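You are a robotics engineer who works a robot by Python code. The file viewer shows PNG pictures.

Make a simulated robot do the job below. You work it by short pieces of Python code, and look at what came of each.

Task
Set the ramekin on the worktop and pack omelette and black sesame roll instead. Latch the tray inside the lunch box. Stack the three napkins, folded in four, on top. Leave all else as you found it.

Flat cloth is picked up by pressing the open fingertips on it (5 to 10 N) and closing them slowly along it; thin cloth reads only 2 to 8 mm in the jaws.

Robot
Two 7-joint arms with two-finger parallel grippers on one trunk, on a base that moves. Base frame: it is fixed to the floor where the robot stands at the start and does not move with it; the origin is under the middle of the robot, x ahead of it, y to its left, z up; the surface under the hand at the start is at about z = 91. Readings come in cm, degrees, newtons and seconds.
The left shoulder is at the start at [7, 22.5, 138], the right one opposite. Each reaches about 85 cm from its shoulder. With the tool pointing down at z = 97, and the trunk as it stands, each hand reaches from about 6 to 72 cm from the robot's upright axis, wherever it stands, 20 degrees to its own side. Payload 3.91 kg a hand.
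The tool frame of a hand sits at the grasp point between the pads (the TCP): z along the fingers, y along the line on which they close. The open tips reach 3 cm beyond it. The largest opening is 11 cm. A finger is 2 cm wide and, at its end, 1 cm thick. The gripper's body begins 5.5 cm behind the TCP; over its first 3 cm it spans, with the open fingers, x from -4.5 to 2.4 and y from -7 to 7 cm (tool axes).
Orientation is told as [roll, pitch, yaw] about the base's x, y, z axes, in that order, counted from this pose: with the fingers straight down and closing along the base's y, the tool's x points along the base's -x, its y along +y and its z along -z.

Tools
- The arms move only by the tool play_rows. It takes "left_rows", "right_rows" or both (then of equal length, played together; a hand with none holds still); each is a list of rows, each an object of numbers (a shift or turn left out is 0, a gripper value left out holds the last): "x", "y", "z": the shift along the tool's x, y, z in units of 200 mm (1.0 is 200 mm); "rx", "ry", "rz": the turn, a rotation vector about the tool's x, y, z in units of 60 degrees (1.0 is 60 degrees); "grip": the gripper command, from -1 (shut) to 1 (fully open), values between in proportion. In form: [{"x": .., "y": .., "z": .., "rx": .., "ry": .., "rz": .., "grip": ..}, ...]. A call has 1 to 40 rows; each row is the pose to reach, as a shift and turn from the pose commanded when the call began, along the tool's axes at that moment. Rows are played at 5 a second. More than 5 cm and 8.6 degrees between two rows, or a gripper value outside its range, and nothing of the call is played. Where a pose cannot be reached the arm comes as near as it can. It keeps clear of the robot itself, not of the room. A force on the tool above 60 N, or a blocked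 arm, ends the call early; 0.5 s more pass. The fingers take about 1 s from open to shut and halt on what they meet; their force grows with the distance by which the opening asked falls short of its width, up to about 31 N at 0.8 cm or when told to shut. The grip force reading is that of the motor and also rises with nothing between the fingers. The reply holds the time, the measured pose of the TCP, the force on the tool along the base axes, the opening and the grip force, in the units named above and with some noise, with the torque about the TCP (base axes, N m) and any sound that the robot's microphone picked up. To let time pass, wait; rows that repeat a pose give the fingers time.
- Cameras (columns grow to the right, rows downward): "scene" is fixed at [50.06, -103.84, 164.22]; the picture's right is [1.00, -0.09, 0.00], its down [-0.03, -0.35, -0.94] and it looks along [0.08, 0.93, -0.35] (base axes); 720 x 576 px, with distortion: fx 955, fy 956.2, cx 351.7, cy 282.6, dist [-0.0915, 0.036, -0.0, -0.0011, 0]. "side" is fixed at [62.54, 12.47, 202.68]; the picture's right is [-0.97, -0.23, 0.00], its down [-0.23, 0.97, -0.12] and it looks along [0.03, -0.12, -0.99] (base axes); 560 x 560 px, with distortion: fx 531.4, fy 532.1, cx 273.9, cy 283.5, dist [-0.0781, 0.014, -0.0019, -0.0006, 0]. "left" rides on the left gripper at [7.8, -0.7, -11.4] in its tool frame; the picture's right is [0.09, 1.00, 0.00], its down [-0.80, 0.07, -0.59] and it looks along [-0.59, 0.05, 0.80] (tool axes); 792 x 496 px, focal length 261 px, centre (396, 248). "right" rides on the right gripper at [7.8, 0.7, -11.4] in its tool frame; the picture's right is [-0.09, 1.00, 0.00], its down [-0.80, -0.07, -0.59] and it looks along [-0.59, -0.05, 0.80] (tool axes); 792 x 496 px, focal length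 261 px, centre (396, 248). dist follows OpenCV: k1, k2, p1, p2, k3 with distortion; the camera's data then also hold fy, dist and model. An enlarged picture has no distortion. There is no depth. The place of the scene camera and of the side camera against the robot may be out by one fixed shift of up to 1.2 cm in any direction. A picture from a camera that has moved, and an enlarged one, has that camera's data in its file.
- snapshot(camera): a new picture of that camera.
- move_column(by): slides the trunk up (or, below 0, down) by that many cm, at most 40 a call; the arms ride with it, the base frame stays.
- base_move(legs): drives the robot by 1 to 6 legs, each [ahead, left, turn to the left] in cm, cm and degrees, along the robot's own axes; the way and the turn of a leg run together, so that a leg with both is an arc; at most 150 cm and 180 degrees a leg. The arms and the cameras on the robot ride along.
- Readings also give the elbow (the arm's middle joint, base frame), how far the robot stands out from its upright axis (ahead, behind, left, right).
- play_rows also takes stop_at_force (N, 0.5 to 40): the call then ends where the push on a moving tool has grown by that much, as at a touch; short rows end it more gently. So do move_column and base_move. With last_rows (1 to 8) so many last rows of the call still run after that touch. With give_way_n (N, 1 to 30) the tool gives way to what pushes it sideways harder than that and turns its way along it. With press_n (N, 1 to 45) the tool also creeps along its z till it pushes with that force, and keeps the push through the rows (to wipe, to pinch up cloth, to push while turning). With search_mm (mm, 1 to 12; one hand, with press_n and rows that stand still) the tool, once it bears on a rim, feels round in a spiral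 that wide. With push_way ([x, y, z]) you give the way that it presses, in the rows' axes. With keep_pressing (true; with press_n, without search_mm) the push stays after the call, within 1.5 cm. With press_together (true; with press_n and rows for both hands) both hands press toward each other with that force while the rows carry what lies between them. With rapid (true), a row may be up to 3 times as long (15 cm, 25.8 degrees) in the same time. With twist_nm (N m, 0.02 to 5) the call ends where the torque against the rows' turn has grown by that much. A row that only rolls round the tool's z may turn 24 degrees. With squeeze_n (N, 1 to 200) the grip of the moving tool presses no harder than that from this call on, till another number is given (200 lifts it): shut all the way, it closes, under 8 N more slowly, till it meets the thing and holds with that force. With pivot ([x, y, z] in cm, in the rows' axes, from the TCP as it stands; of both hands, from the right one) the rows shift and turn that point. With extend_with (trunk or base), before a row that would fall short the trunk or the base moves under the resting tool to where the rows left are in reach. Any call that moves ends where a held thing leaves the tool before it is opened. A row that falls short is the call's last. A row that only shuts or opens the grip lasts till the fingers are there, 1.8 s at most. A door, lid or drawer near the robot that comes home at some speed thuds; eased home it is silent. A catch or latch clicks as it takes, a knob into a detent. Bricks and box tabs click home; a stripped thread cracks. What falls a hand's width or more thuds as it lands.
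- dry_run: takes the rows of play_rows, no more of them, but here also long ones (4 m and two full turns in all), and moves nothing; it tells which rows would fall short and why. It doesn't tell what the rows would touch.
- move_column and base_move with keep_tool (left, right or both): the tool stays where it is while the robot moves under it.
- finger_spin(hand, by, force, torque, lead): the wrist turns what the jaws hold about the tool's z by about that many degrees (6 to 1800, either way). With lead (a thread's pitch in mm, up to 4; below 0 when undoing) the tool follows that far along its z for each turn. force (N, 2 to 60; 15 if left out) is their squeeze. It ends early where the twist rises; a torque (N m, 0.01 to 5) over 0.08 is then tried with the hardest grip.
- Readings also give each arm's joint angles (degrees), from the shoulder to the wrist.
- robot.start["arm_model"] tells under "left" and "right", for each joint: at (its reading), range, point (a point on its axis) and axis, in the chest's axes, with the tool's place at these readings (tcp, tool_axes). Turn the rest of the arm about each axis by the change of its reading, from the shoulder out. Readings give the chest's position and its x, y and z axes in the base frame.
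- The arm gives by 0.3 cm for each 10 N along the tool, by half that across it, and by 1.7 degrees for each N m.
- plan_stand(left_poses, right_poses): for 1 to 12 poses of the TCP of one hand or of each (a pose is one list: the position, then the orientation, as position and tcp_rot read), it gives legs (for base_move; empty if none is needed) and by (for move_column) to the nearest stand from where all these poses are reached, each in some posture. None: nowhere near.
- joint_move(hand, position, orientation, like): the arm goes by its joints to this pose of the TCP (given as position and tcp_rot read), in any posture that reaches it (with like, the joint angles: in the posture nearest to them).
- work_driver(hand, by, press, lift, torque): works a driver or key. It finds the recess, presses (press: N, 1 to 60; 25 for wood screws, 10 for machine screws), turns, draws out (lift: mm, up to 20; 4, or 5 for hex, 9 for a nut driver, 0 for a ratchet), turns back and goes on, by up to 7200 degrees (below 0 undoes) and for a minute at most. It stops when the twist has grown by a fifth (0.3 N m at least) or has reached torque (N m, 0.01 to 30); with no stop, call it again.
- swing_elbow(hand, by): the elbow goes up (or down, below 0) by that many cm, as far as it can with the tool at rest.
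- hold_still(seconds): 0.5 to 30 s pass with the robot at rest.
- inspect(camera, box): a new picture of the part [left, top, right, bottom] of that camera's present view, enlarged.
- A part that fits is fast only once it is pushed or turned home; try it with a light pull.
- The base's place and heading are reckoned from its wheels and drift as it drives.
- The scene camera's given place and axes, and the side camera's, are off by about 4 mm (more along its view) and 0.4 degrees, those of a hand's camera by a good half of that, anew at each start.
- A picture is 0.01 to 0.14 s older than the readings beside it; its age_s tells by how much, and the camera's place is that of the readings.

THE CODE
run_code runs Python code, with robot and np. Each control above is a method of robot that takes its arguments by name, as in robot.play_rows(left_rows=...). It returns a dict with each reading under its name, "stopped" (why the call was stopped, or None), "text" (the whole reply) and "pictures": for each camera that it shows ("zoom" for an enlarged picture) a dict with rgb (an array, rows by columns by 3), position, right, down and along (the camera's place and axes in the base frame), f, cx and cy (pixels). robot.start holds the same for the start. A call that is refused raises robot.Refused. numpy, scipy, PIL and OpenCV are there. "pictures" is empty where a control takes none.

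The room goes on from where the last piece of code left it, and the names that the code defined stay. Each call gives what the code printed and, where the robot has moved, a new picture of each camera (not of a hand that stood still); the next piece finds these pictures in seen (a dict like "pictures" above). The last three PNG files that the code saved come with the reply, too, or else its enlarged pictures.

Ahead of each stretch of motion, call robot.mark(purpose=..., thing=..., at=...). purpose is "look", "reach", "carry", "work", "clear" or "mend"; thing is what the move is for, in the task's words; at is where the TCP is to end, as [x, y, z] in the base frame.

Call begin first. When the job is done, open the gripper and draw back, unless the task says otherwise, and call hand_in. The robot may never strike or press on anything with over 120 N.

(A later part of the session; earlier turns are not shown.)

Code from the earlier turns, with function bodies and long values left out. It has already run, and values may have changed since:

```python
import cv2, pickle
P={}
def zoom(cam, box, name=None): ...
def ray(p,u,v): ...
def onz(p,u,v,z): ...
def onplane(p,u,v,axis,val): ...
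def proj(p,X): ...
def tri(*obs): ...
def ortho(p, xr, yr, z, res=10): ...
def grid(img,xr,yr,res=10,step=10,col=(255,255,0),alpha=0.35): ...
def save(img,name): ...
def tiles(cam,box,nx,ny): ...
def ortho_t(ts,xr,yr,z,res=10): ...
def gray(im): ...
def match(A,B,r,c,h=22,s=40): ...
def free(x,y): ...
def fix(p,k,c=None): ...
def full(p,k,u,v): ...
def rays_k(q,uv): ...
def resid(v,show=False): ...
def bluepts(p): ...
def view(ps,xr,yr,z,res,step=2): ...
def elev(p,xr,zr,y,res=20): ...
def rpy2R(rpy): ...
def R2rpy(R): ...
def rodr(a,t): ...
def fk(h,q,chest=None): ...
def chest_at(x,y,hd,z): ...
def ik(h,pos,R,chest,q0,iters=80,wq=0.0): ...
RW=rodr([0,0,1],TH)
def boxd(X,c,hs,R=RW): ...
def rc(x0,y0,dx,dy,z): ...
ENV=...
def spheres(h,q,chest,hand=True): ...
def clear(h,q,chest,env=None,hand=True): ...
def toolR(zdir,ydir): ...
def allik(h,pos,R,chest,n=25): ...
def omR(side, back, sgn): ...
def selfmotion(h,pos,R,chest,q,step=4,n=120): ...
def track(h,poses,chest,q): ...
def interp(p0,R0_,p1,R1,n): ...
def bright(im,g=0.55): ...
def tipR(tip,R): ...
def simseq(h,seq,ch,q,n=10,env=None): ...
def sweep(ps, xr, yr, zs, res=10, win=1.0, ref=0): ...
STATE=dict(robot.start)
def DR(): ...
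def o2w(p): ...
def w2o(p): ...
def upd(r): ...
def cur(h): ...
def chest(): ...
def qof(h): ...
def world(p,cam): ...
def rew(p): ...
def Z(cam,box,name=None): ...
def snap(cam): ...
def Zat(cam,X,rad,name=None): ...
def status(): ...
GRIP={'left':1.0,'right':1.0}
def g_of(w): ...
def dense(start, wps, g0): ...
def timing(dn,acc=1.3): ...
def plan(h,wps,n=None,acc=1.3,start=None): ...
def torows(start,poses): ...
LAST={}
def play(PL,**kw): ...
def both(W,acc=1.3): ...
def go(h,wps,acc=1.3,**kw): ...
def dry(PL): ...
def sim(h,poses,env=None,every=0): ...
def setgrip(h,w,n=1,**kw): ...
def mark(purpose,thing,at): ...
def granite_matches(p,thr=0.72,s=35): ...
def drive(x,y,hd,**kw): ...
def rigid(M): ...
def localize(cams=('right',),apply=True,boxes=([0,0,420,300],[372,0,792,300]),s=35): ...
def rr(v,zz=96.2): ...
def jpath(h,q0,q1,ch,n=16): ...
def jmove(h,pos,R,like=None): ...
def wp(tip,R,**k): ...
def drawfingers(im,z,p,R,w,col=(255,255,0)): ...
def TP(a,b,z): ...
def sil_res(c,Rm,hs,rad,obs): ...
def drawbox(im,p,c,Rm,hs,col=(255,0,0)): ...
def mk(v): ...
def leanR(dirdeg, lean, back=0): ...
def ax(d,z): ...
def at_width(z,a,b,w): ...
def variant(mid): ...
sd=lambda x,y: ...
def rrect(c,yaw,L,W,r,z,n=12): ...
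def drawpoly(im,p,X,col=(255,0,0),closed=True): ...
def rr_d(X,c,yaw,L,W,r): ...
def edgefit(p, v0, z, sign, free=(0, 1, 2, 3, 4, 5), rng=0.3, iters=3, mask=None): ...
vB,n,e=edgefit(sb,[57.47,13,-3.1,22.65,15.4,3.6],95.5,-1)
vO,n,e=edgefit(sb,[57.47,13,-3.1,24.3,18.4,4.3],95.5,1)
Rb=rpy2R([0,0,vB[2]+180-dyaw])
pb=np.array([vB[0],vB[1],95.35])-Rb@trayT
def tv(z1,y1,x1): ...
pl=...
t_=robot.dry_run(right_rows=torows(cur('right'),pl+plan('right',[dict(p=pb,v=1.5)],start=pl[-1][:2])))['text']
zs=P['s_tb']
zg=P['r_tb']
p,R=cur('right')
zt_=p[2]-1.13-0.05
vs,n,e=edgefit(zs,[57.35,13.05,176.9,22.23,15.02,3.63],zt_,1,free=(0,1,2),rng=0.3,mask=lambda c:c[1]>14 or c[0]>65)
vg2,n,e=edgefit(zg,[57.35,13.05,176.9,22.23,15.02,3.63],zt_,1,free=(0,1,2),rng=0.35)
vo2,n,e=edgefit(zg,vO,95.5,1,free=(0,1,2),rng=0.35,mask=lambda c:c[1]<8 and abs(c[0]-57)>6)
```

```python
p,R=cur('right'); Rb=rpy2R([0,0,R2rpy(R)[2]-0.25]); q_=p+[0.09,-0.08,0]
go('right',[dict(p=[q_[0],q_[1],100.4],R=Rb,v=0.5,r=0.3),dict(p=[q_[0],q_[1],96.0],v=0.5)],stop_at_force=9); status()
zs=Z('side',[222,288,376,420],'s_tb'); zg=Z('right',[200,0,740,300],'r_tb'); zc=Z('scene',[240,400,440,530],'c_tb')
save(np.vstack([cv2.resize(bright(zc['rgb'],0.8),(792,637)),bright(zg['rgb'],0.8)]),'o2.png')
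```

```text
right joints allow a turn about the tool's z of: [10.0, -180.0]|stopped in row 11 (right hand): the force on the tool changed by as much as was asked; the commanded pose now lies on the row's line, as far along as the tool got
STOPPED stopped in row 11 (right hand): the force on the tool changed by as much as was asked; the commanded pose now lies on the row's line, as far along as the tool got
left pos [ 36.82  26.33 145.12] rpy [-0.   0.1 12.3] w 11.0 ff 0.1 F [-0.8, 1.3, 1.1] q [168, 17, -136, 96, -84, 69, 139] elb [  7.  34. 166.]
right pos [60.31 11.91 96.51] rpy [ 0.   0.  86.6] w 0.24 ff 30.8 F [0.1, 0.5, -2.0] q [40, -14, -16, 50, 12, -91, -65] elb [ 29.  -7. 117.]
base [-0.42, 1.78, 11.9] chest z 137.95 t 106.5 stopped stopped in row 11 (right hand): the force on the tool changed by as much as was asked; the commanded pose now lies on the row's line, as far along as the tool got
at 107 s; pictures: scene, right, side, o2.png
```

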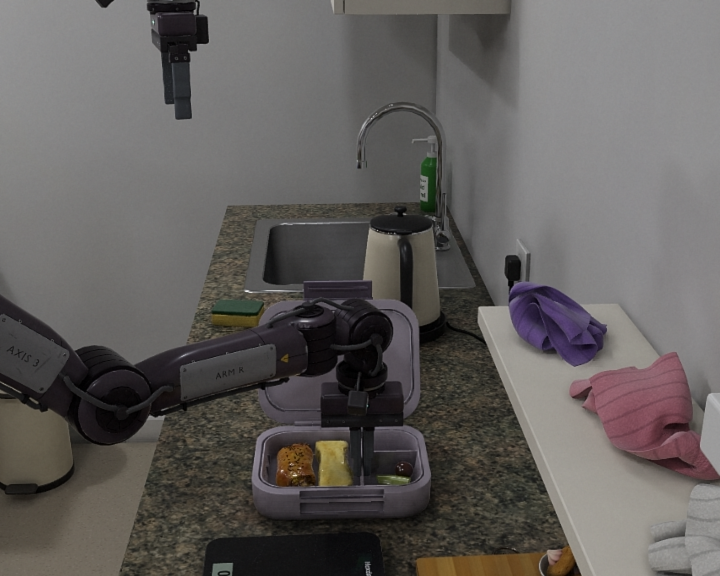

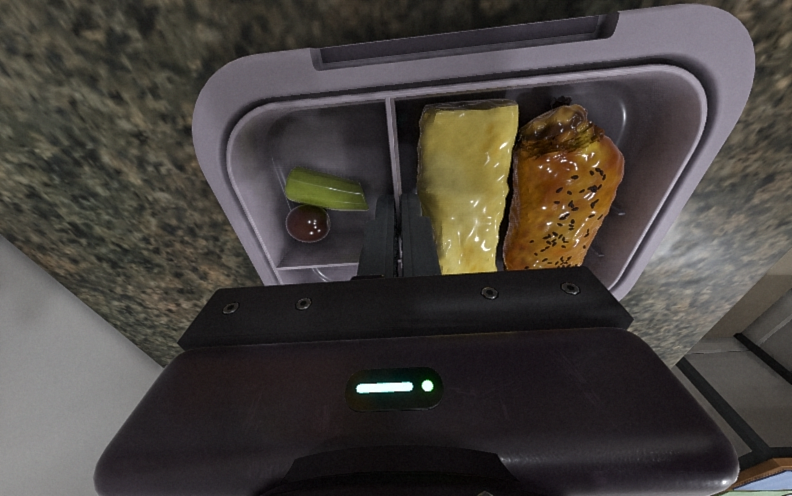

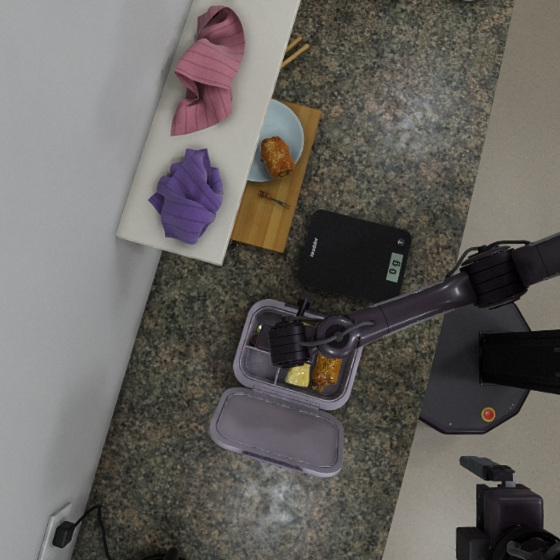

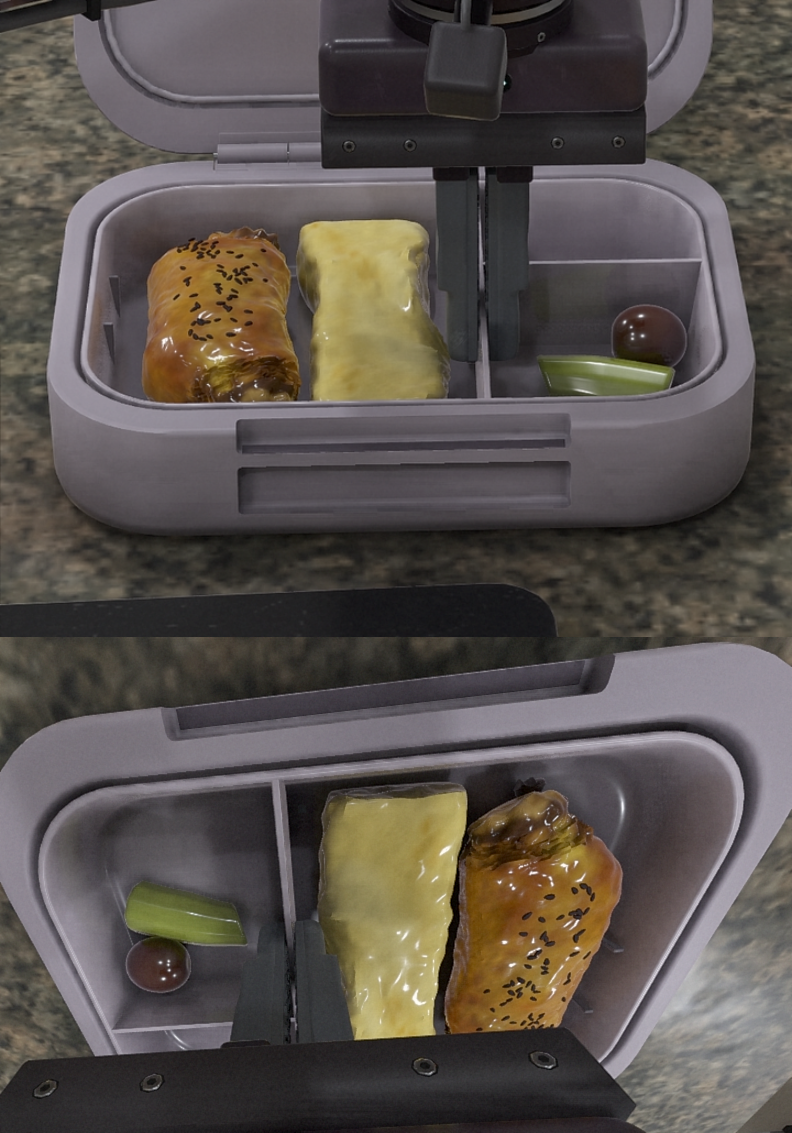

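```python
sl=Z('side',[205,385,350,485],'s_lid'); ll=Zat('left',[58.5,28,106],13,'l_lid')
save(bright(sl['rgb'],0.8),'o1.png'); save(bright(ll['rgb'],0.8),'o2.png')
l2=Zat('left',[58.8,31,113],6,'l_flap'); save(bright(l2['rgb'],0.7),'o3.png')
```

```text
at 107 s; pictures: o1.png, o2.png, o3.png
```

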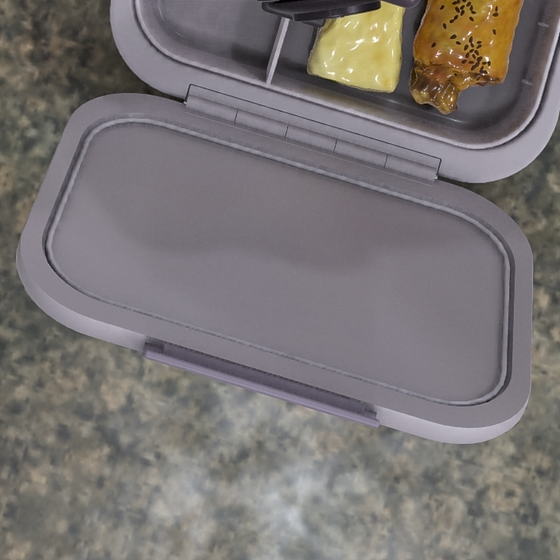

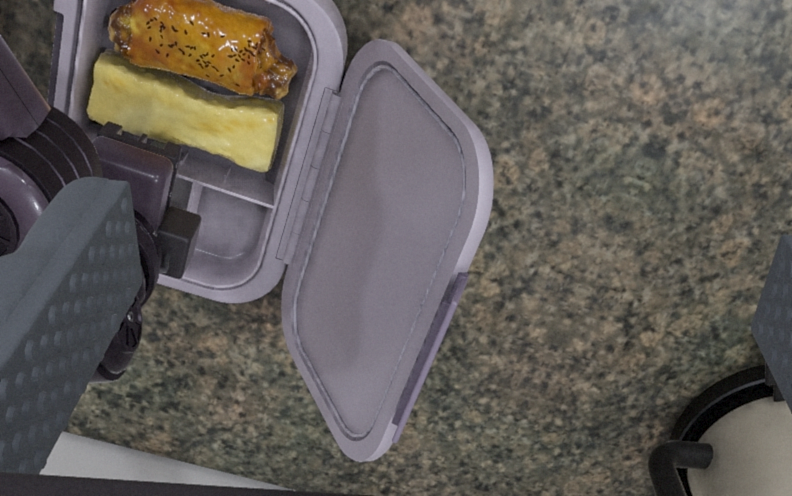

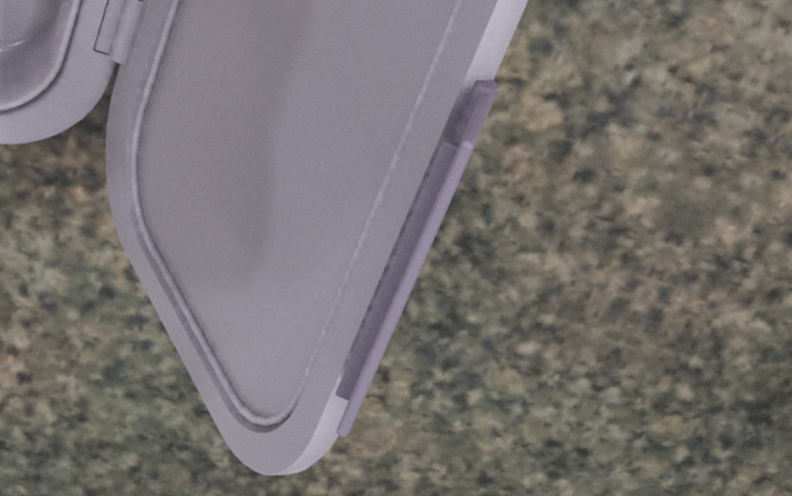

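```python
bO=np.array([vO[0],vO[1],0]); bu=np.array([np.cos(np.radians(vO[2])),np.sin(np.radians(vO[2])),0]); bv=np.array([-bu[1],bu[0],0])
def BP(u,v,z): return bO+u*bu+v*bv+[0,0,z]
def toB(X): X=np.array(X); return np.round([(X-bO)@bu,(X-bO)@bv,X[2]],2)
cl=P['c_latch']; sl=P['s_lid']; l2=P['l_flap']; cb2=P['c_box2']
for nm,o in {'flap tip near':((cl,111,178),(sl,378,425),(l2,468,146)),'flap tip far':((cl,522,172),(sl,144,356),(l2,343,436)),
 'flap root near':((cl,109,281),(sl,378,418),(l2,490,84)),'hinge near':((cb2,184,106),(sl,441,169)),'hinge far':((cb2,519,102),(sl,187,95)),
 'lid inner edge at flap':((cl,109,293),(sl,377,404),(l2,465,82))}.items():
    X,e=tri(*o); print(nm,toB(X),e)
def onB(p,u,v,vv):
    o,d=ray(p,u,v); return toB(o+d*((vv-(o-bO)@bv)/(d@bv)))
print('front face',[onB(cb2,360,v,-9.2) for v in (353,384,387,396,441,460)])
print('lid outer edge',[toB(onz(sl,420,440,z)) for z in (111,111.5,112)])
```

```text
flap tip near [ -5.14  18.27 115.01] [0.03 0.04 0.06]
flap tip far [  5.17  18.34 114.95] [0.01 0.03 0.03]
flap root near [ -5.37  18.71 112.01] [0.08 0.15 0.14]
hinge near [-6.85  8.84 96.06] [0.11 0.11]
hinge far [ 6.84  8.96 95.89] [0.01 0.01]
lid inner edge at flap [ -5.24  18.11 111.95] [0.04 0.1  0.1 ]
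front face [array([ 0.06, -9.2 , 95.91]), array([ 0.05, -9.2 , 94.62]), array([ 0.05, -9.2 , 94.5 ]), array([ 0.05, -9.2 , 94.12]), array([ 0.03, -9.2 , 92.22]), array([ 0.02, -9.2 , 91.42])]
lid outer edge [array([ -7.57,  19.15, 111.  ]), array([ -7.5 ,  19.04, 111.5 ]), array([ -7.43,  18.94, 112.  ])]
at 107 s; pictures: none, as the robot has not moved
```

```python
HV,HZ=8.9,95.85
def ev(a): a=np.radians(a); return -np.cos(a)*bv+np.sin(a)*np.array([0,0,1.])
HB=BP(0,HV,HZ); dirR=270+vO[2]; dirL=90+vO[2]
def supp(th,s=1.6,lean=45):
    R=leanR(dirR,lean); T=HB+21.33*ev(th-3.4); tip=T+s*R[:,2]+R[:,0]; return tipR(tip,R)
def push(th,rho=13,t=1.3):
    phi=np.interp(th,[0,126],[97,150]); R=leanR(dirL,phi-90)
    tip=HB+rho*ev(th)+(t+abs(np.sin(np.radians(th+90-phi))))*ev(th+90); return tipR(tip,R)
p,R=cur('right'); g=GRIP['right']; GRIP['right']=g_of(0.8)
WR=[dict(p=p+[0,0,3.5],v=1.0,r=1.2),dict(p=p+[-1,-2,9],R=leanR(dirR,15),r=3,w=0.6),dict(p=supp(80)[0],R=supp(80)[1],w=0)]
pL=push(128)
WL=[dict(p=[50,38,125],R=leanR(125,30),r=10,w=3),dict(p=pL[0]+2*ev(200)+[0,0,3],R=pL[1],r=2,w=0),dict(p=pL[0],R=pL[1],v=2)]
PL=both({'left':WL,'right':WR}); GRIP['right']=g
ths=np.linspace(128,5,22)
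arc={'left':[push(t)+(-1,) for t in ths],'right':[supp(min(80,t-7))+(-1,) for t in ths]}
dry(PL); dry({h:PL[h][1::2]+arc[h] for h in PL})
E3={k:ENV[k] for k in ('shelf','wall','top')}; E3['kettle']=(np.array([71,68,102]),(9,11,12))
for h in PL: sim(h,PL[h]+arc[h],E3,6)
print(toB(pL[0]),toB(supp(80)[0]),toB(supp(-2)[0]),toB(push(5)[0]))
```

```text
dry: left hand would fall short: row 19, 20 (row 19: the arm is stretched; short by 2.0 cm and 1.0 degrees; the last pose is in reach with the trunk moved by -5.0 cm; with extend_with the robot looks for a place from which the rows are in reach)
right hand would fall short: row 15, 16, 17, 18, 19, 20 (row 15: the arm would meet the robot's body; short by 0.5 cm and 1.0 degrees; another posture of the arm reaches the last pose; with extend_with the robot looks for a place from which the rows are in reach)
dry: left hand would fall short: row 10, 11, 27 (row 10: the arm is stretched; short by 2.8 cm and 1.0 degrees; the last pose is in reach with the trunk moved by -25.0 cm; with extend_with the robot looks for a place from which the rows are in reach)
right hand would fall short: row 5, 6, 7, 8, 9, 10, 11, 12, 13, 14, 15, 16, 17, 18, 19, 20, 21, 22, 23, 24, 25, 26, 27 (row 5: the arm would meet the robot's body; short by 3.0 cm and 8.0 degrees; another posture of the arm reaches the last pose; with extend_with the robot looks for a place from which the rows are in reach)
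0 [ 37.2  26.6 144.6] [ 168.   19. -136.   96.  -83.   68.  139.] 0.0 (47.6, 'shelf', 'body')
6 [ 44.2  32.9 133.8] [ 157.   40. -141.  106.  -56.   43.  116.] 0.0 (33.8, 'kettle', 'body')
12 [ 52.2  37.2 120.8] [ 129.   46. -146.   86.  -26.   50.   74.] 0.0 (16.6, 'kettle', 'body')
18 [ 58.7  34.8 106.9] [  73.   14. -125.    7.    0.   99.   60.] 0.2 (2.0, 'kettle', 'j6')
24 [ 58.4  29.6 109.8] [  94.   24. -134.   47.   -8.   75.   59.] 0.0 (9.9, 'kettle', 'j6')
30 [ 57.9  20.9 111.1] [ 106.   17. -139.   65.  -16.   56.   64.] 0.0 (20.3, 'kettle', 'cam')
36 [ 57.5  13.2 107.2] [ 107.    2. -141.   65.  -24.   45.   70.] 0.0 (14.7, 'shelf', 'body')
sim left 42 rows; end q [ 101.  -13. -146.   56.  -29.   42.   73.] maxerr 0.16 clear (1.8, 'kettle', 'j6', 17)
0 [60.3 11.9 96.9] [ 40. -14. -16.  51.  12. -92. -65.] 0.0 (10.9, 'shelf', 'j6')
6 [ 60.1  11.5 101.2] [ 38. -13. -15.  61.  12. -98. -66.] 0.0 (10.0, 'shelf', 'j6')
12 [ 58.6  12.  109.9] [  32.  -23.    2.   82.   15. -104.  -80.] 0.0 (8.4, 'shelf', 'body')
18 [ 57.6  15.2 116.6] [  41.  -23.   -4.   78.   74. -113. -127.] 0.0 (9.7, 'shelf', 'body')
24 [ 57.6  15.3 116.9] [  41.  -23.   -4.   78.   75. -114. -128.] 0.0 (9.7, 'shelf', 'body')
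30 [ 57.3   9.3 114.4] [  33.  -22.    4.   88.   58. -115. -121.] 0.0 (8.0, 'shelf', 'body')
36 [ 56.8   0.8 104.8] [  27.  -22.   21.   87.   51. -112. -134.] 0.0 (11.2, 'shelf', 'j6')
sim right 42 rows; end q [  35.  -23.   40.   67.   68.  -97. -167.] maxerr 0.02 clear (3.9, 'top', 'cam', 41)
[  0.    21.26 106.22] [  0.     2.26 116.88] [  0.   -14.03  94.13] [ -0.    -3.46 101.31]
at 107 s; pictures: scene, side
```

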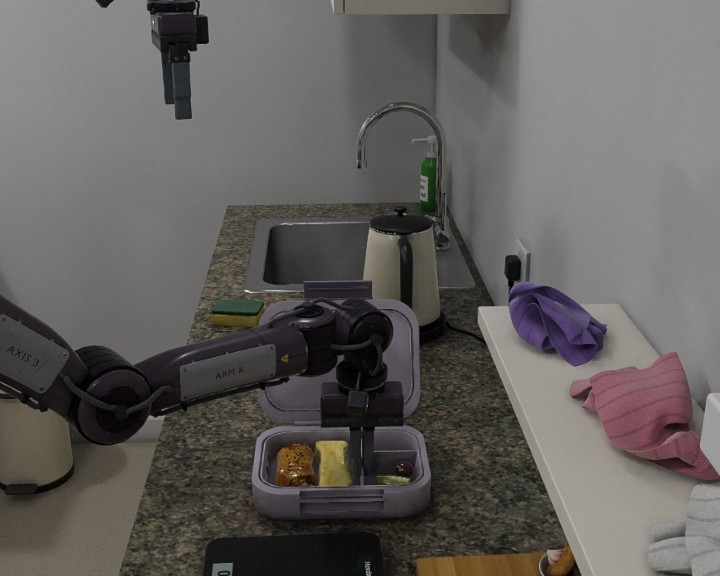

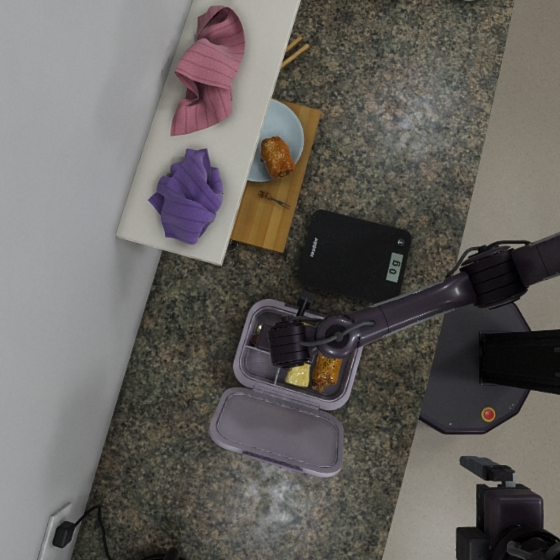

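```python
def supp(th,s=1.6,lean=48,d=235,u=-2):
    R=leanR(d,lean); T=HB+u*bu+21.33*ev(th-3.4)
    n=np.cross(bu,R[:,2]); n/=np.linalg.norm(n); n*=np.sign(n[2])      # normal of the contact between flap edge and finger
    tip=T+s*R[:,2]-n*(abs(n@R[:,0])+abs(n@R[:,1])); return tipR(tip,R)
def push(th,rho=13.5,t=1.3,u=-4):
    R=leanR(np.interp(th,[0,126],[150,118]),np.interp(th,[0,126],[12,52])); n=ev(th+90)
    tip=HB+u*bu+rho*ev(th)+(t+abs(n@R[:,0])+abs(n@R[:,1]))*n; return tipR(tip,R)
def lidplan(d,lean,mid):
    p,R=cur('right'); g=GRIP['right']; GRIP['right']=g_of(0.8); S_=lambda th:supp(th,lean=lean,d=d)
    WR=[dict(p=p+[0,0,3.5],v=1.0,r=1.2)]+mid+[dict(p=S_(80)[0],R=S_(80)[1],w=0)]
    pL=push(128)
    WL=[dict(p=[46,38,125],R=leanR(150,30),r=10,w=3),dict(p=pL[0]+2*ev(200)+[0,0,3],R=pL[1],r=2,w=0),dict(p=pL[0],R=pL[1],v=2)]
    PL=both({'left':WL,'right':WR}); GRIP['right']=g
    ths=np.linspace(128,5,22)
    return PL,{'left':[push(t)+(-1,) for t in ths],'right':[S_(min(80,t-7))+(-1,) for t in ths]}
p,R=cur('right')
for d,lean,mid in [(235,48,[dict(p=p+[-3,-3,7],R=leanR(235,35),r=3,w=0.6)]),(225,55,[dict(p=p+[-4,-5,6],R=leanR(240,52),r=3,w=0.6)]),(215,58,[dict(p=p+[-4,-5,6],R=leanR(235,50),r=3,w=0.6)])]:
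    PL,arc=lidplan(d,lean,mid); print(d,lean,len(PL['left'])); dry({h:PL[h]+arc[h][::2] for h in PL})
    sim('right',PL['right']+arc['right'],E3,7)
sim('left',PL['left']+arc['left'],E3,7)
```

```text
235 48 16
dry: every row is in reach
0 [60.3 11.9 97.3] [ 40. -14. -17.  51.  12. -93. -65.] 0.0 (10.9, 'shelf', 'j6')
7 [ 58.5  10.1 102.1] [ 22. -17.  -7.  83.  19. -90. -63.] 0.0 (12.2, 'shelf', 'body')
14 [ 55.2  15.  116. ] [ 21. -23.   5. 101. -68. -80.  24.] 0.0 (14.8, 'shelf', 'body')
21 [ 55.   15.3 116.6] [ 22. -23.   5. 101. -70. -80.  26.] 0.0 (15.0, 'shelf', 'body')
28 [ 54.5   5.8 111.6] [ 15. -23.  21. 107. -84. -74.  23.] 0.9 (15.2, 'shelf', 'body')
35 [54.1 -0.9 98.2] [  2.  -2.  16.  98. -65. -48.   9.] 0.0 (7.2, 'top', 'cam')
sim right 38 rows; end q [ -0.  -2.  14.  92. -57. -44.   0.] maxerr 0.86 clear (2.8, 'top', 'cam', 37)
225 55 17
dry: every row is in reach
0 [60.3 11.9 97.3] [ 40. -14. -17.  51.  12. -93. -65.] 0.0 (10.9, 'shelf', 'j6')
7 [ 58.1   9.2 101.4] [ 18. -23.   6.  87.   0. -87. -63.] 0.0 (13.0, 'shelf', 'body')
14 [ 55.1  13.9 114. ] [  7. -17.  -6. 110. -30. -68.  -1.] 0.0 (16.0, 'shelf', 'body')
21 [ 54.8  15.4 116.4] [  9. -13. -14. 111. -21. -70.   2.] 0.0 (16.8, 'top', 'upper')
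28 [ 54.4   7.6 112.7] [  2. -23.   7. 116. -43. -68.  -1.] 0.0 (16.9, 'shelf', 'body')
35 [ 54.   -0.5 100.2] [ -4. -19.  23. 106. -54. -50.  -7.] 0.0 (7.3, 'top', 'cam')
sim right 39 rows; end q [ -5. -16.  23.  96. -47. -41. -16.] maxerr 0.02 clear (0.8, 'top', 'cam', 38)
215 58 17
dry: every row is in reach
0 [60.3 11.9 97.3] [ 40. -14. -17.  51.  12. -93. -65.] 0.0 (10.9, 'shelf', 'j6')
7 [ 58.1   9.1 101.4] [ 17. -22.   2.  87.  14. -86. -70.] 0.0 (13.2, 'shelf', 'body')
14 [ 55.   14.  113.9] [  4.  -9. -20. 112.  -1. -63.  -8.] 0.0 (17.2, 'top', 'upper')
21 [ 54.7  15.5 116.4] [ 10.  -4. -30. 112.  13. -65.  -6.] 0.0 (15.5, 'top', 'upper')
28 [ 54.2   7.6 112.7] [ -4. -10. -11. 120.  -9. -61.  -8.] 0.0 (18.7, 'shelf', 'body')
35 [ 53.8  -0.4 100.1] [-13. -12.   9. 110. -31. -41.  -7.] 0.0 (6.5, 'top', 'cam')
sim right 39 rows; end q [-13. -11.  10.  99. -29. -32. -12.] maxerr 0.02 clear (-0.1, 'top', 'cam', 38)
0 [ 37.1  26.7 144.5] [ 168.   19. -136.   97.  -82.   67.  140.] 0.0 (47.6, 'shelf', 'body')
7 [ 44.8  35.8 127.7] [ 155.   53. -146.  114.  -49.   26.  114.] 0.0 (28.2, 'kettle', 'body')
14 [ 53.4  36.1 108.8] [ 105.   50. -141.   81.   -1.   42.   75.] 0.0 (11.5, 'kettle', 'body')
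21 [ 53.1  29.9 110.4] [ 112.   47. -140.   94.   -9.   26.   81.] 0.0 (18.0, 'kettle', 'body')
28 [ 52.6  19.3 111.5] [ 116.   31. -133.  102.  -25.    9.  105.] 0.0 (24.4, 'top', 'cam')
35 [ 52.5  11.  105.5] [ 107.    9. -128.   90.  -38.    6.  126.] 0.0 (19.3, 'top', 'body')
sim left 39 rows; end q [ 102.    1. -129.   80.  -42.    9.  130.] maxerr 0.01 clear (11.5, 'kettle', 'body', 14)
at 107 s; pictures: scene, side
```

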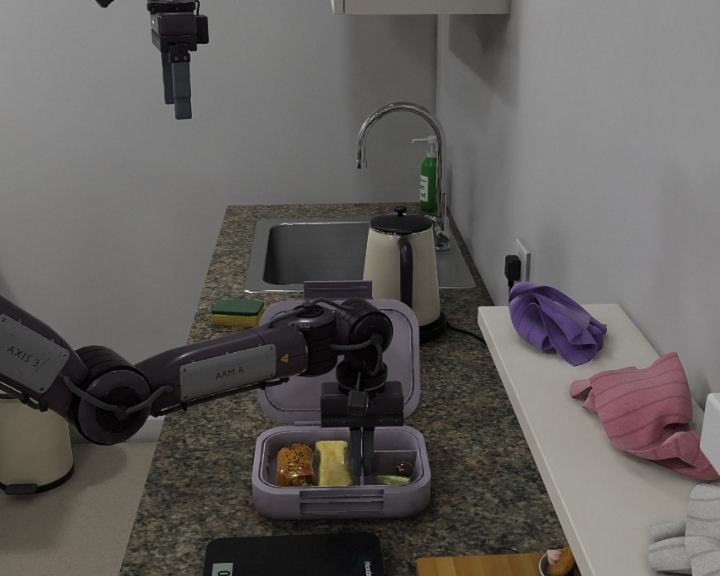

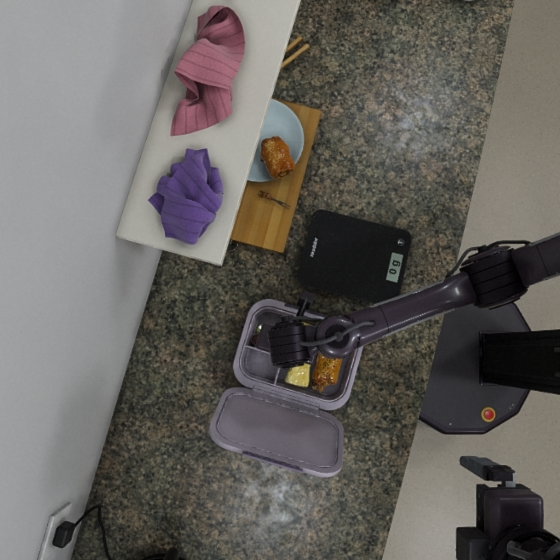

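```python
mark('clear','tray',cur('right')[0]+[0,0,4])
setgrip('right',0.8); p,R=cur('right')
S_=lambda th:supp(th,s=float(np.interp(th,[0,30],[1.0,1.6])),lean=float(np.interp(th,[0,30],[41,48])),d=238,u=-1.5)
WR=[dict(p=p+[0,0,3.6],v=0.9,r=1.0),dict(p=p+[-3,-3,7.5],R=leanR(238,35),r=3,w=0.6),dict(p=S_(80)[0],R=S_(80)[1],w=0)]
pL=push(128)
WL=[dict(p=[46,38,125],R=leanR(150,30),r=10,w=3),dict(p=pL[0]+2*ev(200)+[0,0,3],R=pL[1],r=2,w=0),dict(p=pL[0],R=pL[1],v=2)]
PL=both({'left':WL,'right':WR}); ths=np.linspace(128,5,12)
arc={'left':[push(t)+(-1,) for t in ths],'right':[S_(max(0,min(80,t-7)))+(-1,) for t in ths]}
dry({h:PL[h]+arc[h] for h in PL})
mark('reach','lunch box lid',pL[0])
play(PL); status()
zl=Z('left',[200,20,600,290],'l_back'); zc=Z('scene',[240,230,440,530]); save(bright(zl['rgb'],0.8),'o1.png'); save(bright(zc['rgb'],0.8),'o2.png')
```

```text
right joints allow a turn about the tool's z of: [10.0, -180.0]
dry: right hand would fall short: row 7, 8, 9, 10, 11, 12, 13, 14, 15, 16, 17, 18, 19, 20, 21, 22, 23, 24, 25, 26, 27, 28 (row 7: the arm would meet the robot's body; short by 0.9 cm and 7.0 degrees; another posture of the arm reaches the last pose; with extend_with the robot looks for a place from which the rows are in reach)
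right hand out of reach, approached as far as the arm can: row 7 (row 7: the arm would meet the robot's body; short by 0.9 cm and 7.0 degrees)|left joints allow a turn about the tool's z of: [290.0, -60.0]|right joints allow a turn about the tool's z of: [0.0, -200.0]
left pos [ 44.    35.26 129.26] rpy [ -2.4 -23.8 -19.9] w 4.77 ff 0.0 F [-0.4, 2.9, -0.1] q [144, 58, -126, 112, -66, 23, 114] elb [  7.  52. 151.]
right pos [ 59.54  11.25 101.  ] rpy [-1.8 -8.6 80. ] w 0.88 ff 0.1 F [0.1, -1.1, -1.1] q [35, -13, -2, 65, -36, -95, -22] elb [ 27.  -8. 115.]
base [-0.42, 1.78, 11.9] chest z 137.89 t 111.2 stopped None
at 111 s; pictures: scene, right, left, side, o1.png, o2.png
```

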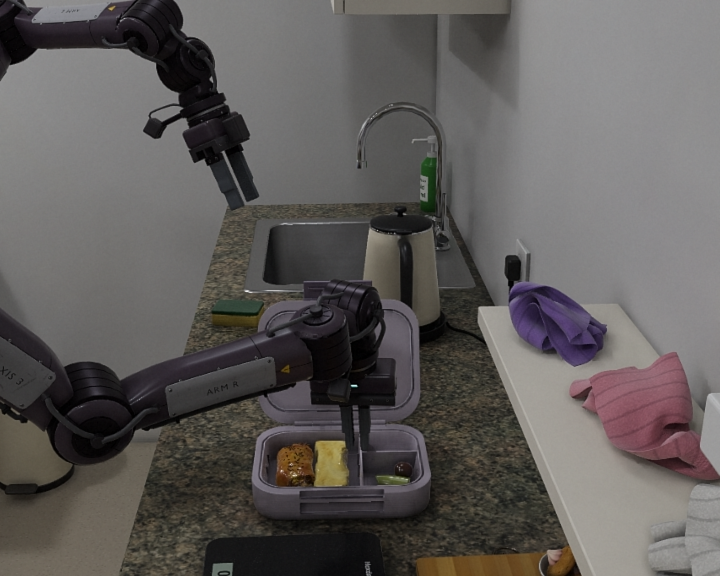

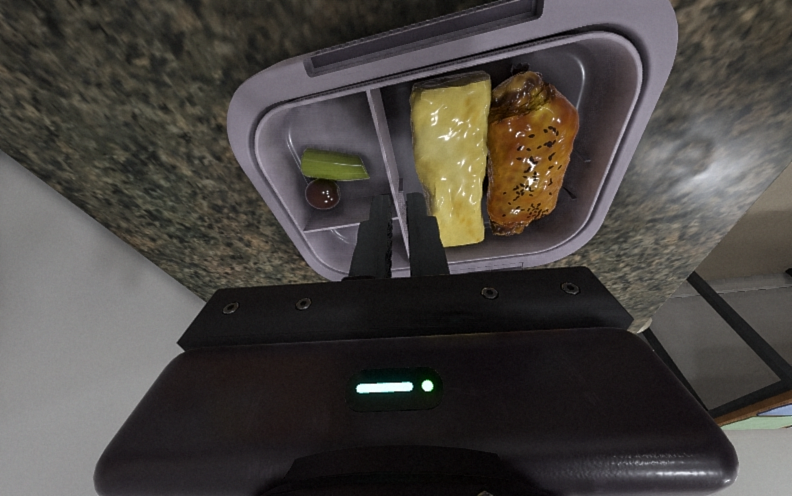

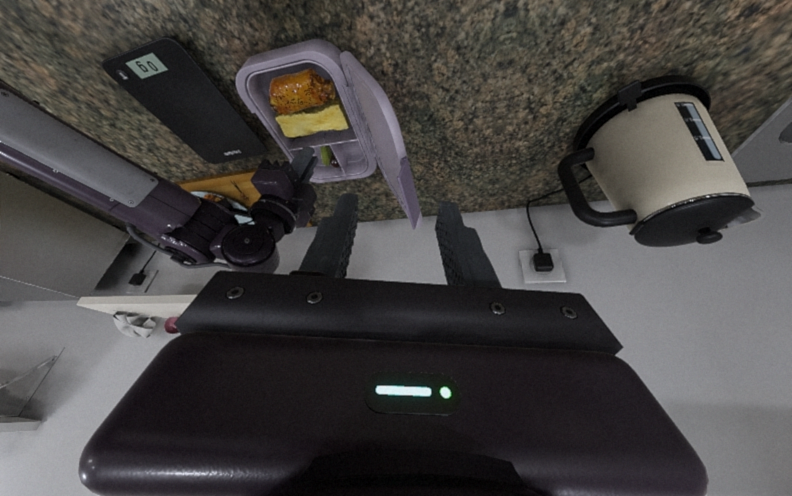

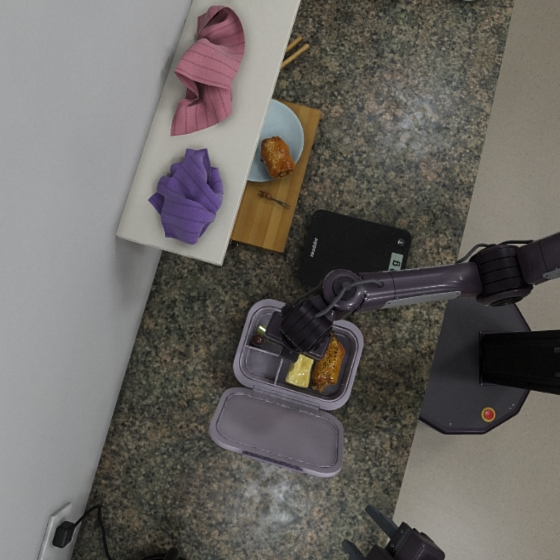

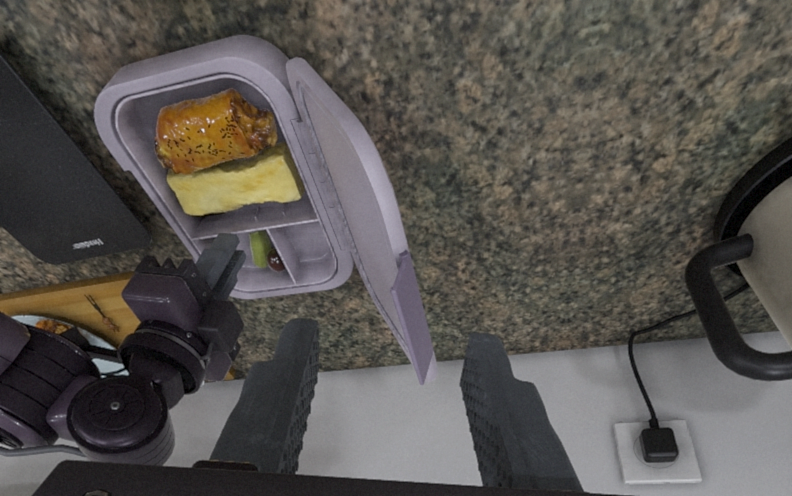

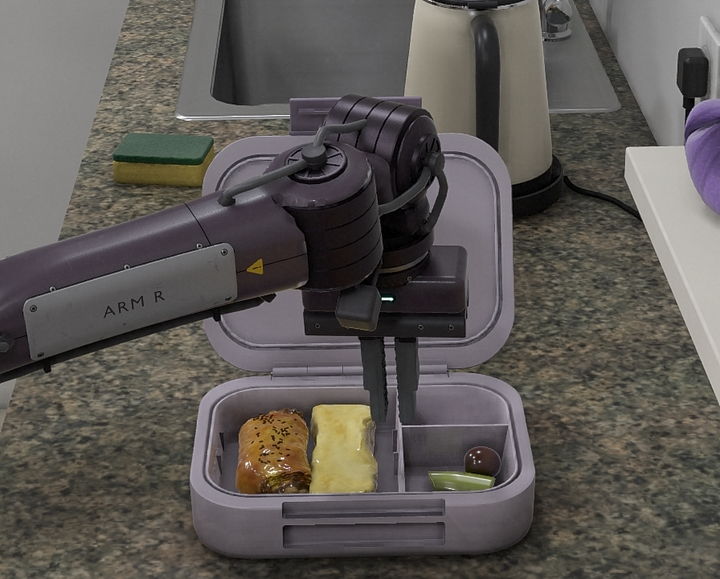

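```python
def dryt(PL):
    PL={h:(v if len(v)<=40 else [v[int(round(i))] for i in np.linspace(0,len(v)-1,40)]) for h,v in PL.items()}
    return robot.dry_run(**{h+'_rows':torows(cur(h),PL[h]) for h in PL})['text']
def play(PL,check=True,**kw):
    n=len(next(iter(PL.values()))); st_={h:cur(h) for h in PL}; i=0
    if check and n>1:
        t=dryt(PL)
        if 'every row' not in t: raise RuntimeError('not played: '+t)
    k=int(np.ceil(n/40)); size=int(np.ceil(n/k))
    while i<n:
        r=upd(robot.play_rows(**{h+'_rows':torows(st_[h],PL[h][i:i+size]) for h in PL},**kw)); LAST['r']=r
        for h in PL: e=PL[h][min(i+size,n)-1]; GRIP[h]=e[2]; st_[h]=(e[0],e[1])
        extra=[l for l in r['text'].split('\n') if not any(l.startswith(s) for s in ('time','left_','right_','trunk tr','robot x','stands','chest','left joints','right joints'))]
        if extra: print('|'.join(extra))
        if 'out of reach' in r['text']:
            for h in PL: GRIP[h]=g_of(STATE[h+'_width']) if STATE[h+'_finger_force']<1 else GRIP[h]
            raise RuntimeError('fell short')
        if r['stopped']: break
        i+=size
    return r
GRIP['left']=g_of(4.7); GRIP['right']=g_of(0.85)
zu=Z('left',[0,280,200,450],'l_upper'); save(bright(zu['rgb'],0.8),'o1.png')
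p,R=cur('right'); ok=[]
for d,lean in [(238,48),(230,48),(222,52),(245,50)]:
  S_=lambda th:supp(th,s=float(np.interp(th,[0,30],[1.0,1.6])),lean=float(np.interp(th,[0,30],[42,lean])),d=d,u=-1.5)
  for nm,mid in {'a':[dict(p=p+[-3,-4,0.5],R=leanR(245,40),r=3,w=0.6)],'b':[dict(p=p+[-4,-3,1],R=leanR(215,45),r=3,w=0.6)],'c':[dict(p=p+[-2,-5,1],R=leanR(265,45),r=3,w=0.6)]}.items():
    pl=plan('right',mid+[dict(p=S_(80)[0],R=S_(80)[1],w=0)])
    t=dryt({'right':pl+[S_(th)+(-1,) for th in np.linspace(80,0,16)]}); print(d,lean,nm,len(pl),t[:130])
```

```text
238 48 a 12 every row is in reach
238 48 b 14 every row is in reach
238 48 c 12 right hand would fall short: row 5, 6, 7, 8, 9, 10, 11, 12, 13, 14, 15, 16, 17, 18, 19, 20, 21, 22, 23, 24, 25, 26, 27, 28 (row 5:
230 48 a 12 every row is in reach
230 48 b 14 every row is in reach
230 48 c 12 right hand would fall short: row 4, 5, 6, 7, 8, 9, 10, 11, 12, 13, 14, 15, 16, 17, 18, 19, 20, 21, 22, 23, 24, 25 (row 4: the arm 
222 52 a 12 every row is in reach
222 52 b 14 every row is in reach
222 52 c 13 right hand would fall short: row 4, 5, 6, 7, 8, 9, 10, 11, 12, 13, 14, 15, 16, 17, 18, 19, 20, 21, 22, 23, 24 (row 4: the arm woul
245 50 a 12 every row is in reach
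245 50 b 14 every row is in reach
245 50 c 12 right hand would fall short: row 5, 6, 7, 8, 9, 10, 11, 12, 13, 14, 15, 16, 17, 18, 19, 20, 21, 22, 23, 24, 25, 26, 27, 28 (row 5:
at 111 s; pictures: scene, side, o1.png
```

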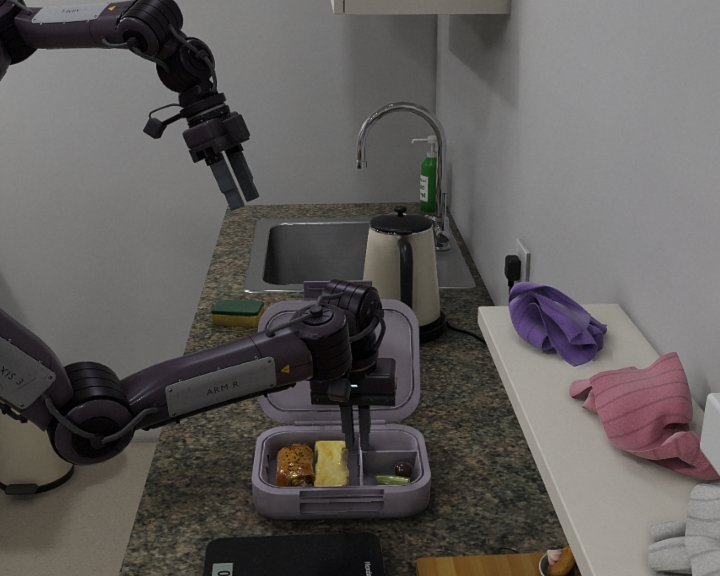

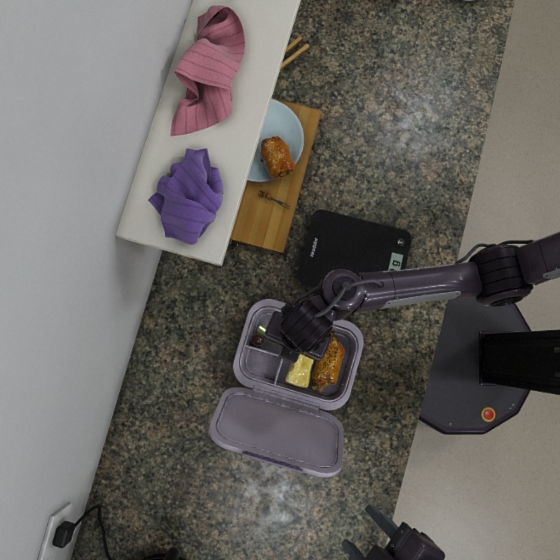

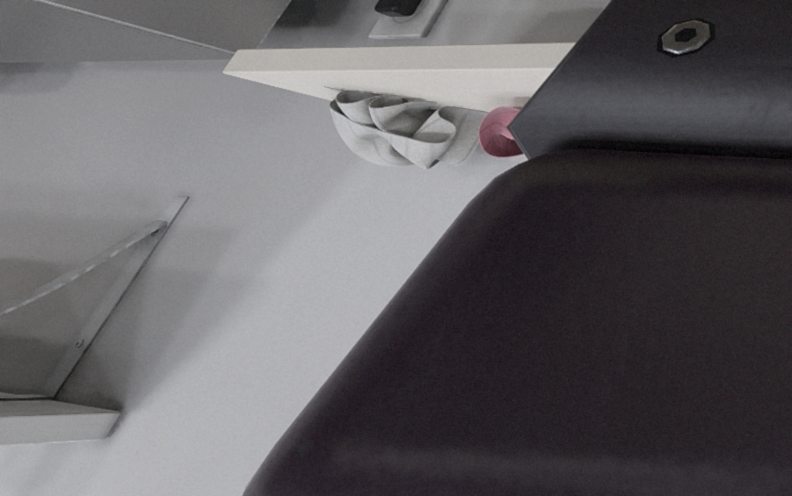

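```python
zu=P['l_upper']
def onwall(p,u,v):
    o,d=ray(p,u,v); n=RW[:,0]; return o+d*((np.array([90.8,1.5,0])-o)@n)/(d@n)
print('upper shelf at wall',onwall(zu,121,411),onwall(zu,106,437),'bracket',onwall(zu,186,198))
X=onwall(zu,106,437); print('front corner',onz(P['c_far'],680,131,X[2]),'low shelf end',onz(zu,223,71,122))
S_=lambda th:supp(th,s=float(np.interp(th,[0,30],[1.0,1.6])),lean=float(np.interp(th,[0,30],[42,48])),d=238,u=-1.5)
p,R=cur('right')
WR=[dict(p=p+[-3,-4,0.5],R=leanR(243,41),r=3,w=0.6),dict(p=S_(80)[0],R=S_(80)[1],w=0)]
WL=[dict(p=pL[0]+2*ev(200)+[0,0,4],R=pL[1],r=2,w=0),dict(p=pL[0],R=pL[1],v=2)]
PL=both({'left':WL,'right':WR}); print(dryt({h:PL[h]+arc[h] for h in PL}))
play(PL); status()
zl=Z('left',[200,20,600,290],'l_back'); zc=Z('scene',[240,230,440,530]); save(bright(zl['rgb'],0.8),'o1.png'); save(bright(zc['rgb'],0.8),'o2.png')
```

```text
upper shelf at wall [ 87.82 -77.78 148.66] [ 87.83 -77.61 150.66] bracket [ 87.42 -88.6  130.  ]
front corner [ 64.02 -76.12 150.66] low shelf end [ 70.49 -55.53 122.  ]
every row is in reach
left pos [ 53.35  34.46 106.81] rpy [ -0.1 -51.8 -62. ] w 0.0 ff 24.2 F [1.3, 4.0, 3.5] q [94, 52, -124, 80, -14, 39, 64] elb [ 16.  52. 138.]
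right pos [ 55.52  15.2  116.65] rpy [  0.1 -47.9  58. ] w 0.0 ff 24.5 F [2.8, 0.7, 0.7] q [30, -4, -7, 97, -82, -63, 54] elb [ 27. -13. 113.]
base [-0.42, 1.78, 11.9] chest z 137.96 t 115.9 stopped None
at 116 s; pictures: scene, right, left, side, o1.png, o2.png
```

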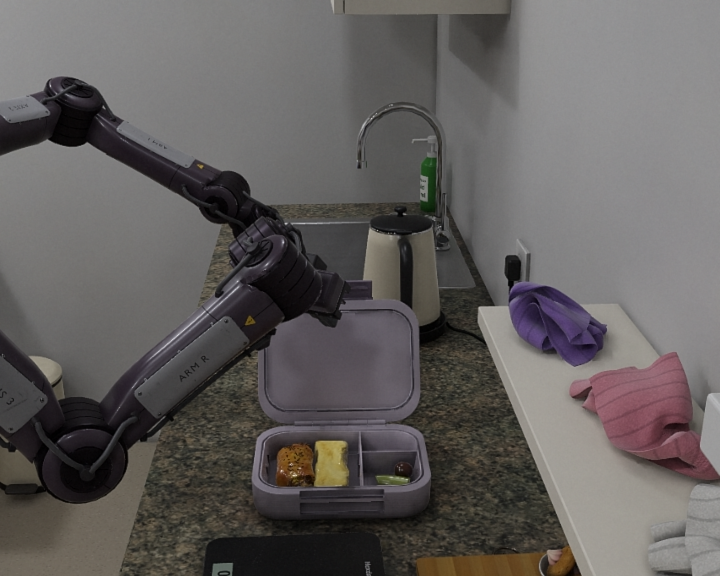

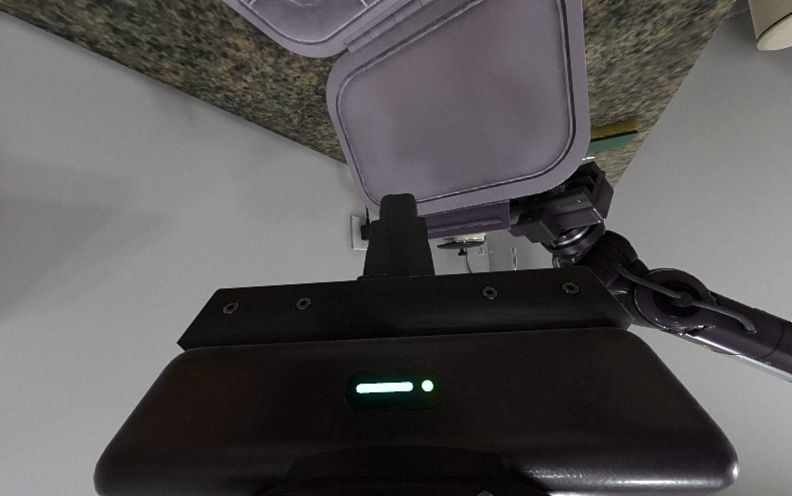

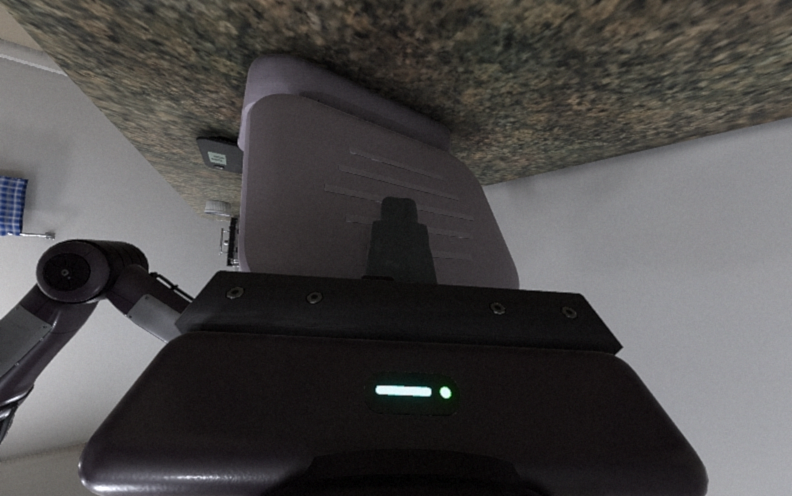

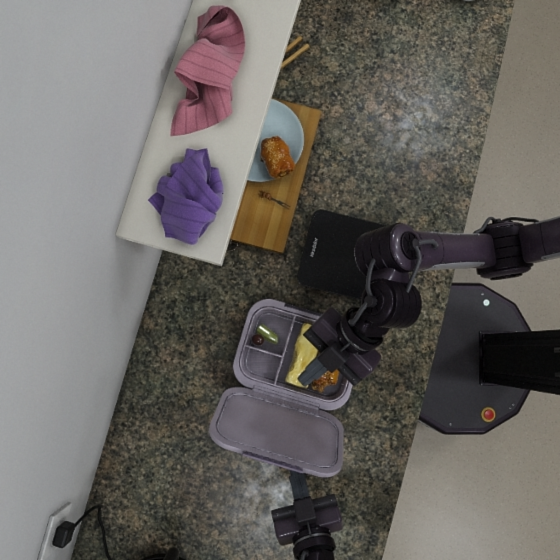

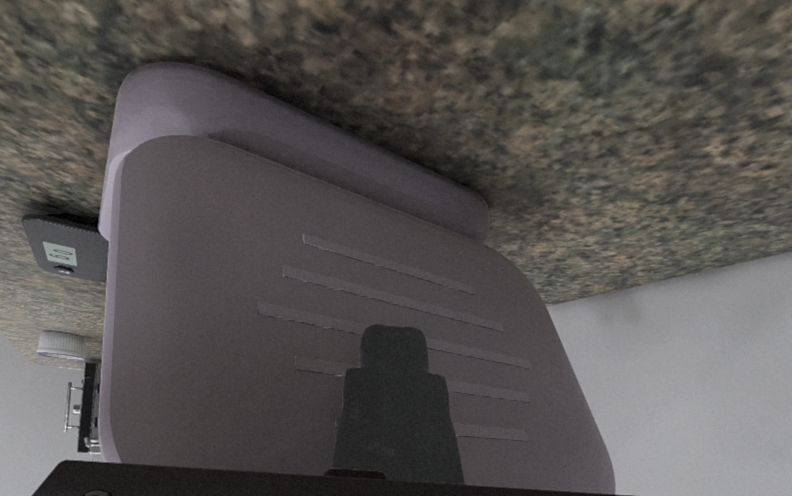

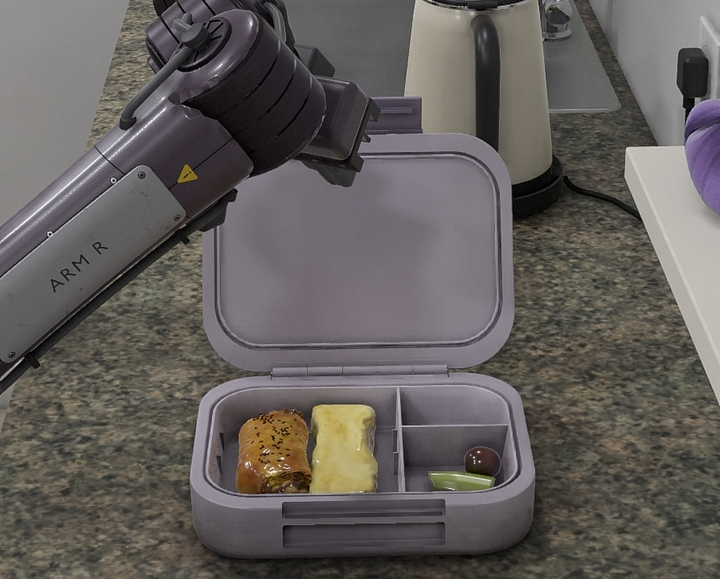

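```python
def ease(a,b,n): t=np.linspace(0,1,n+1)[1:]; return a+(b-a)*(0.7*(3*t**2-2*t**3)+0.3*t)
def lidarc(ths): return {'left':[push(t)+(-1,) for t in ths],'right':[S_(max(0.3,min(80,t-7)))+(-1,) for t in ths]}
mark('work','lunch box lid',push(5)[0])
play(lidarc(ease(128,70,14))); status()
zr=Z('right',[200,20,640,290]); zs=Z('side',[200,280,390,470]); save(bright(zr['rgb'],0.8),'o1.png'); save(bright(zs['rgb'],0.8),'o2.png')
```

```text
left pos [ 52.7   21.01 111.87] rpy [  0.  -34.4 -47.8] w 0.0 ff 24.2 F [-0.6, 3.2, 1.8] q [104, 41, -117, 101, -36, 7, 92] elb [ 20.  48. 143.]
right pos [ 55.24   9.39 114.33] rpy [  0.2 -47.9  57.9] w 0.0 ff 24.5 F [0.3, 1.2, 0.4] q [28, 16, -14, 104, -78, -46, 62] elb [ 28. -23. 113.]
base [-0.42, 1.78, 11.9] chest z 137.93 t 119.5 stopped None
at 120 s; pictures: scene, right, left, side, o1.png, o2.png
```

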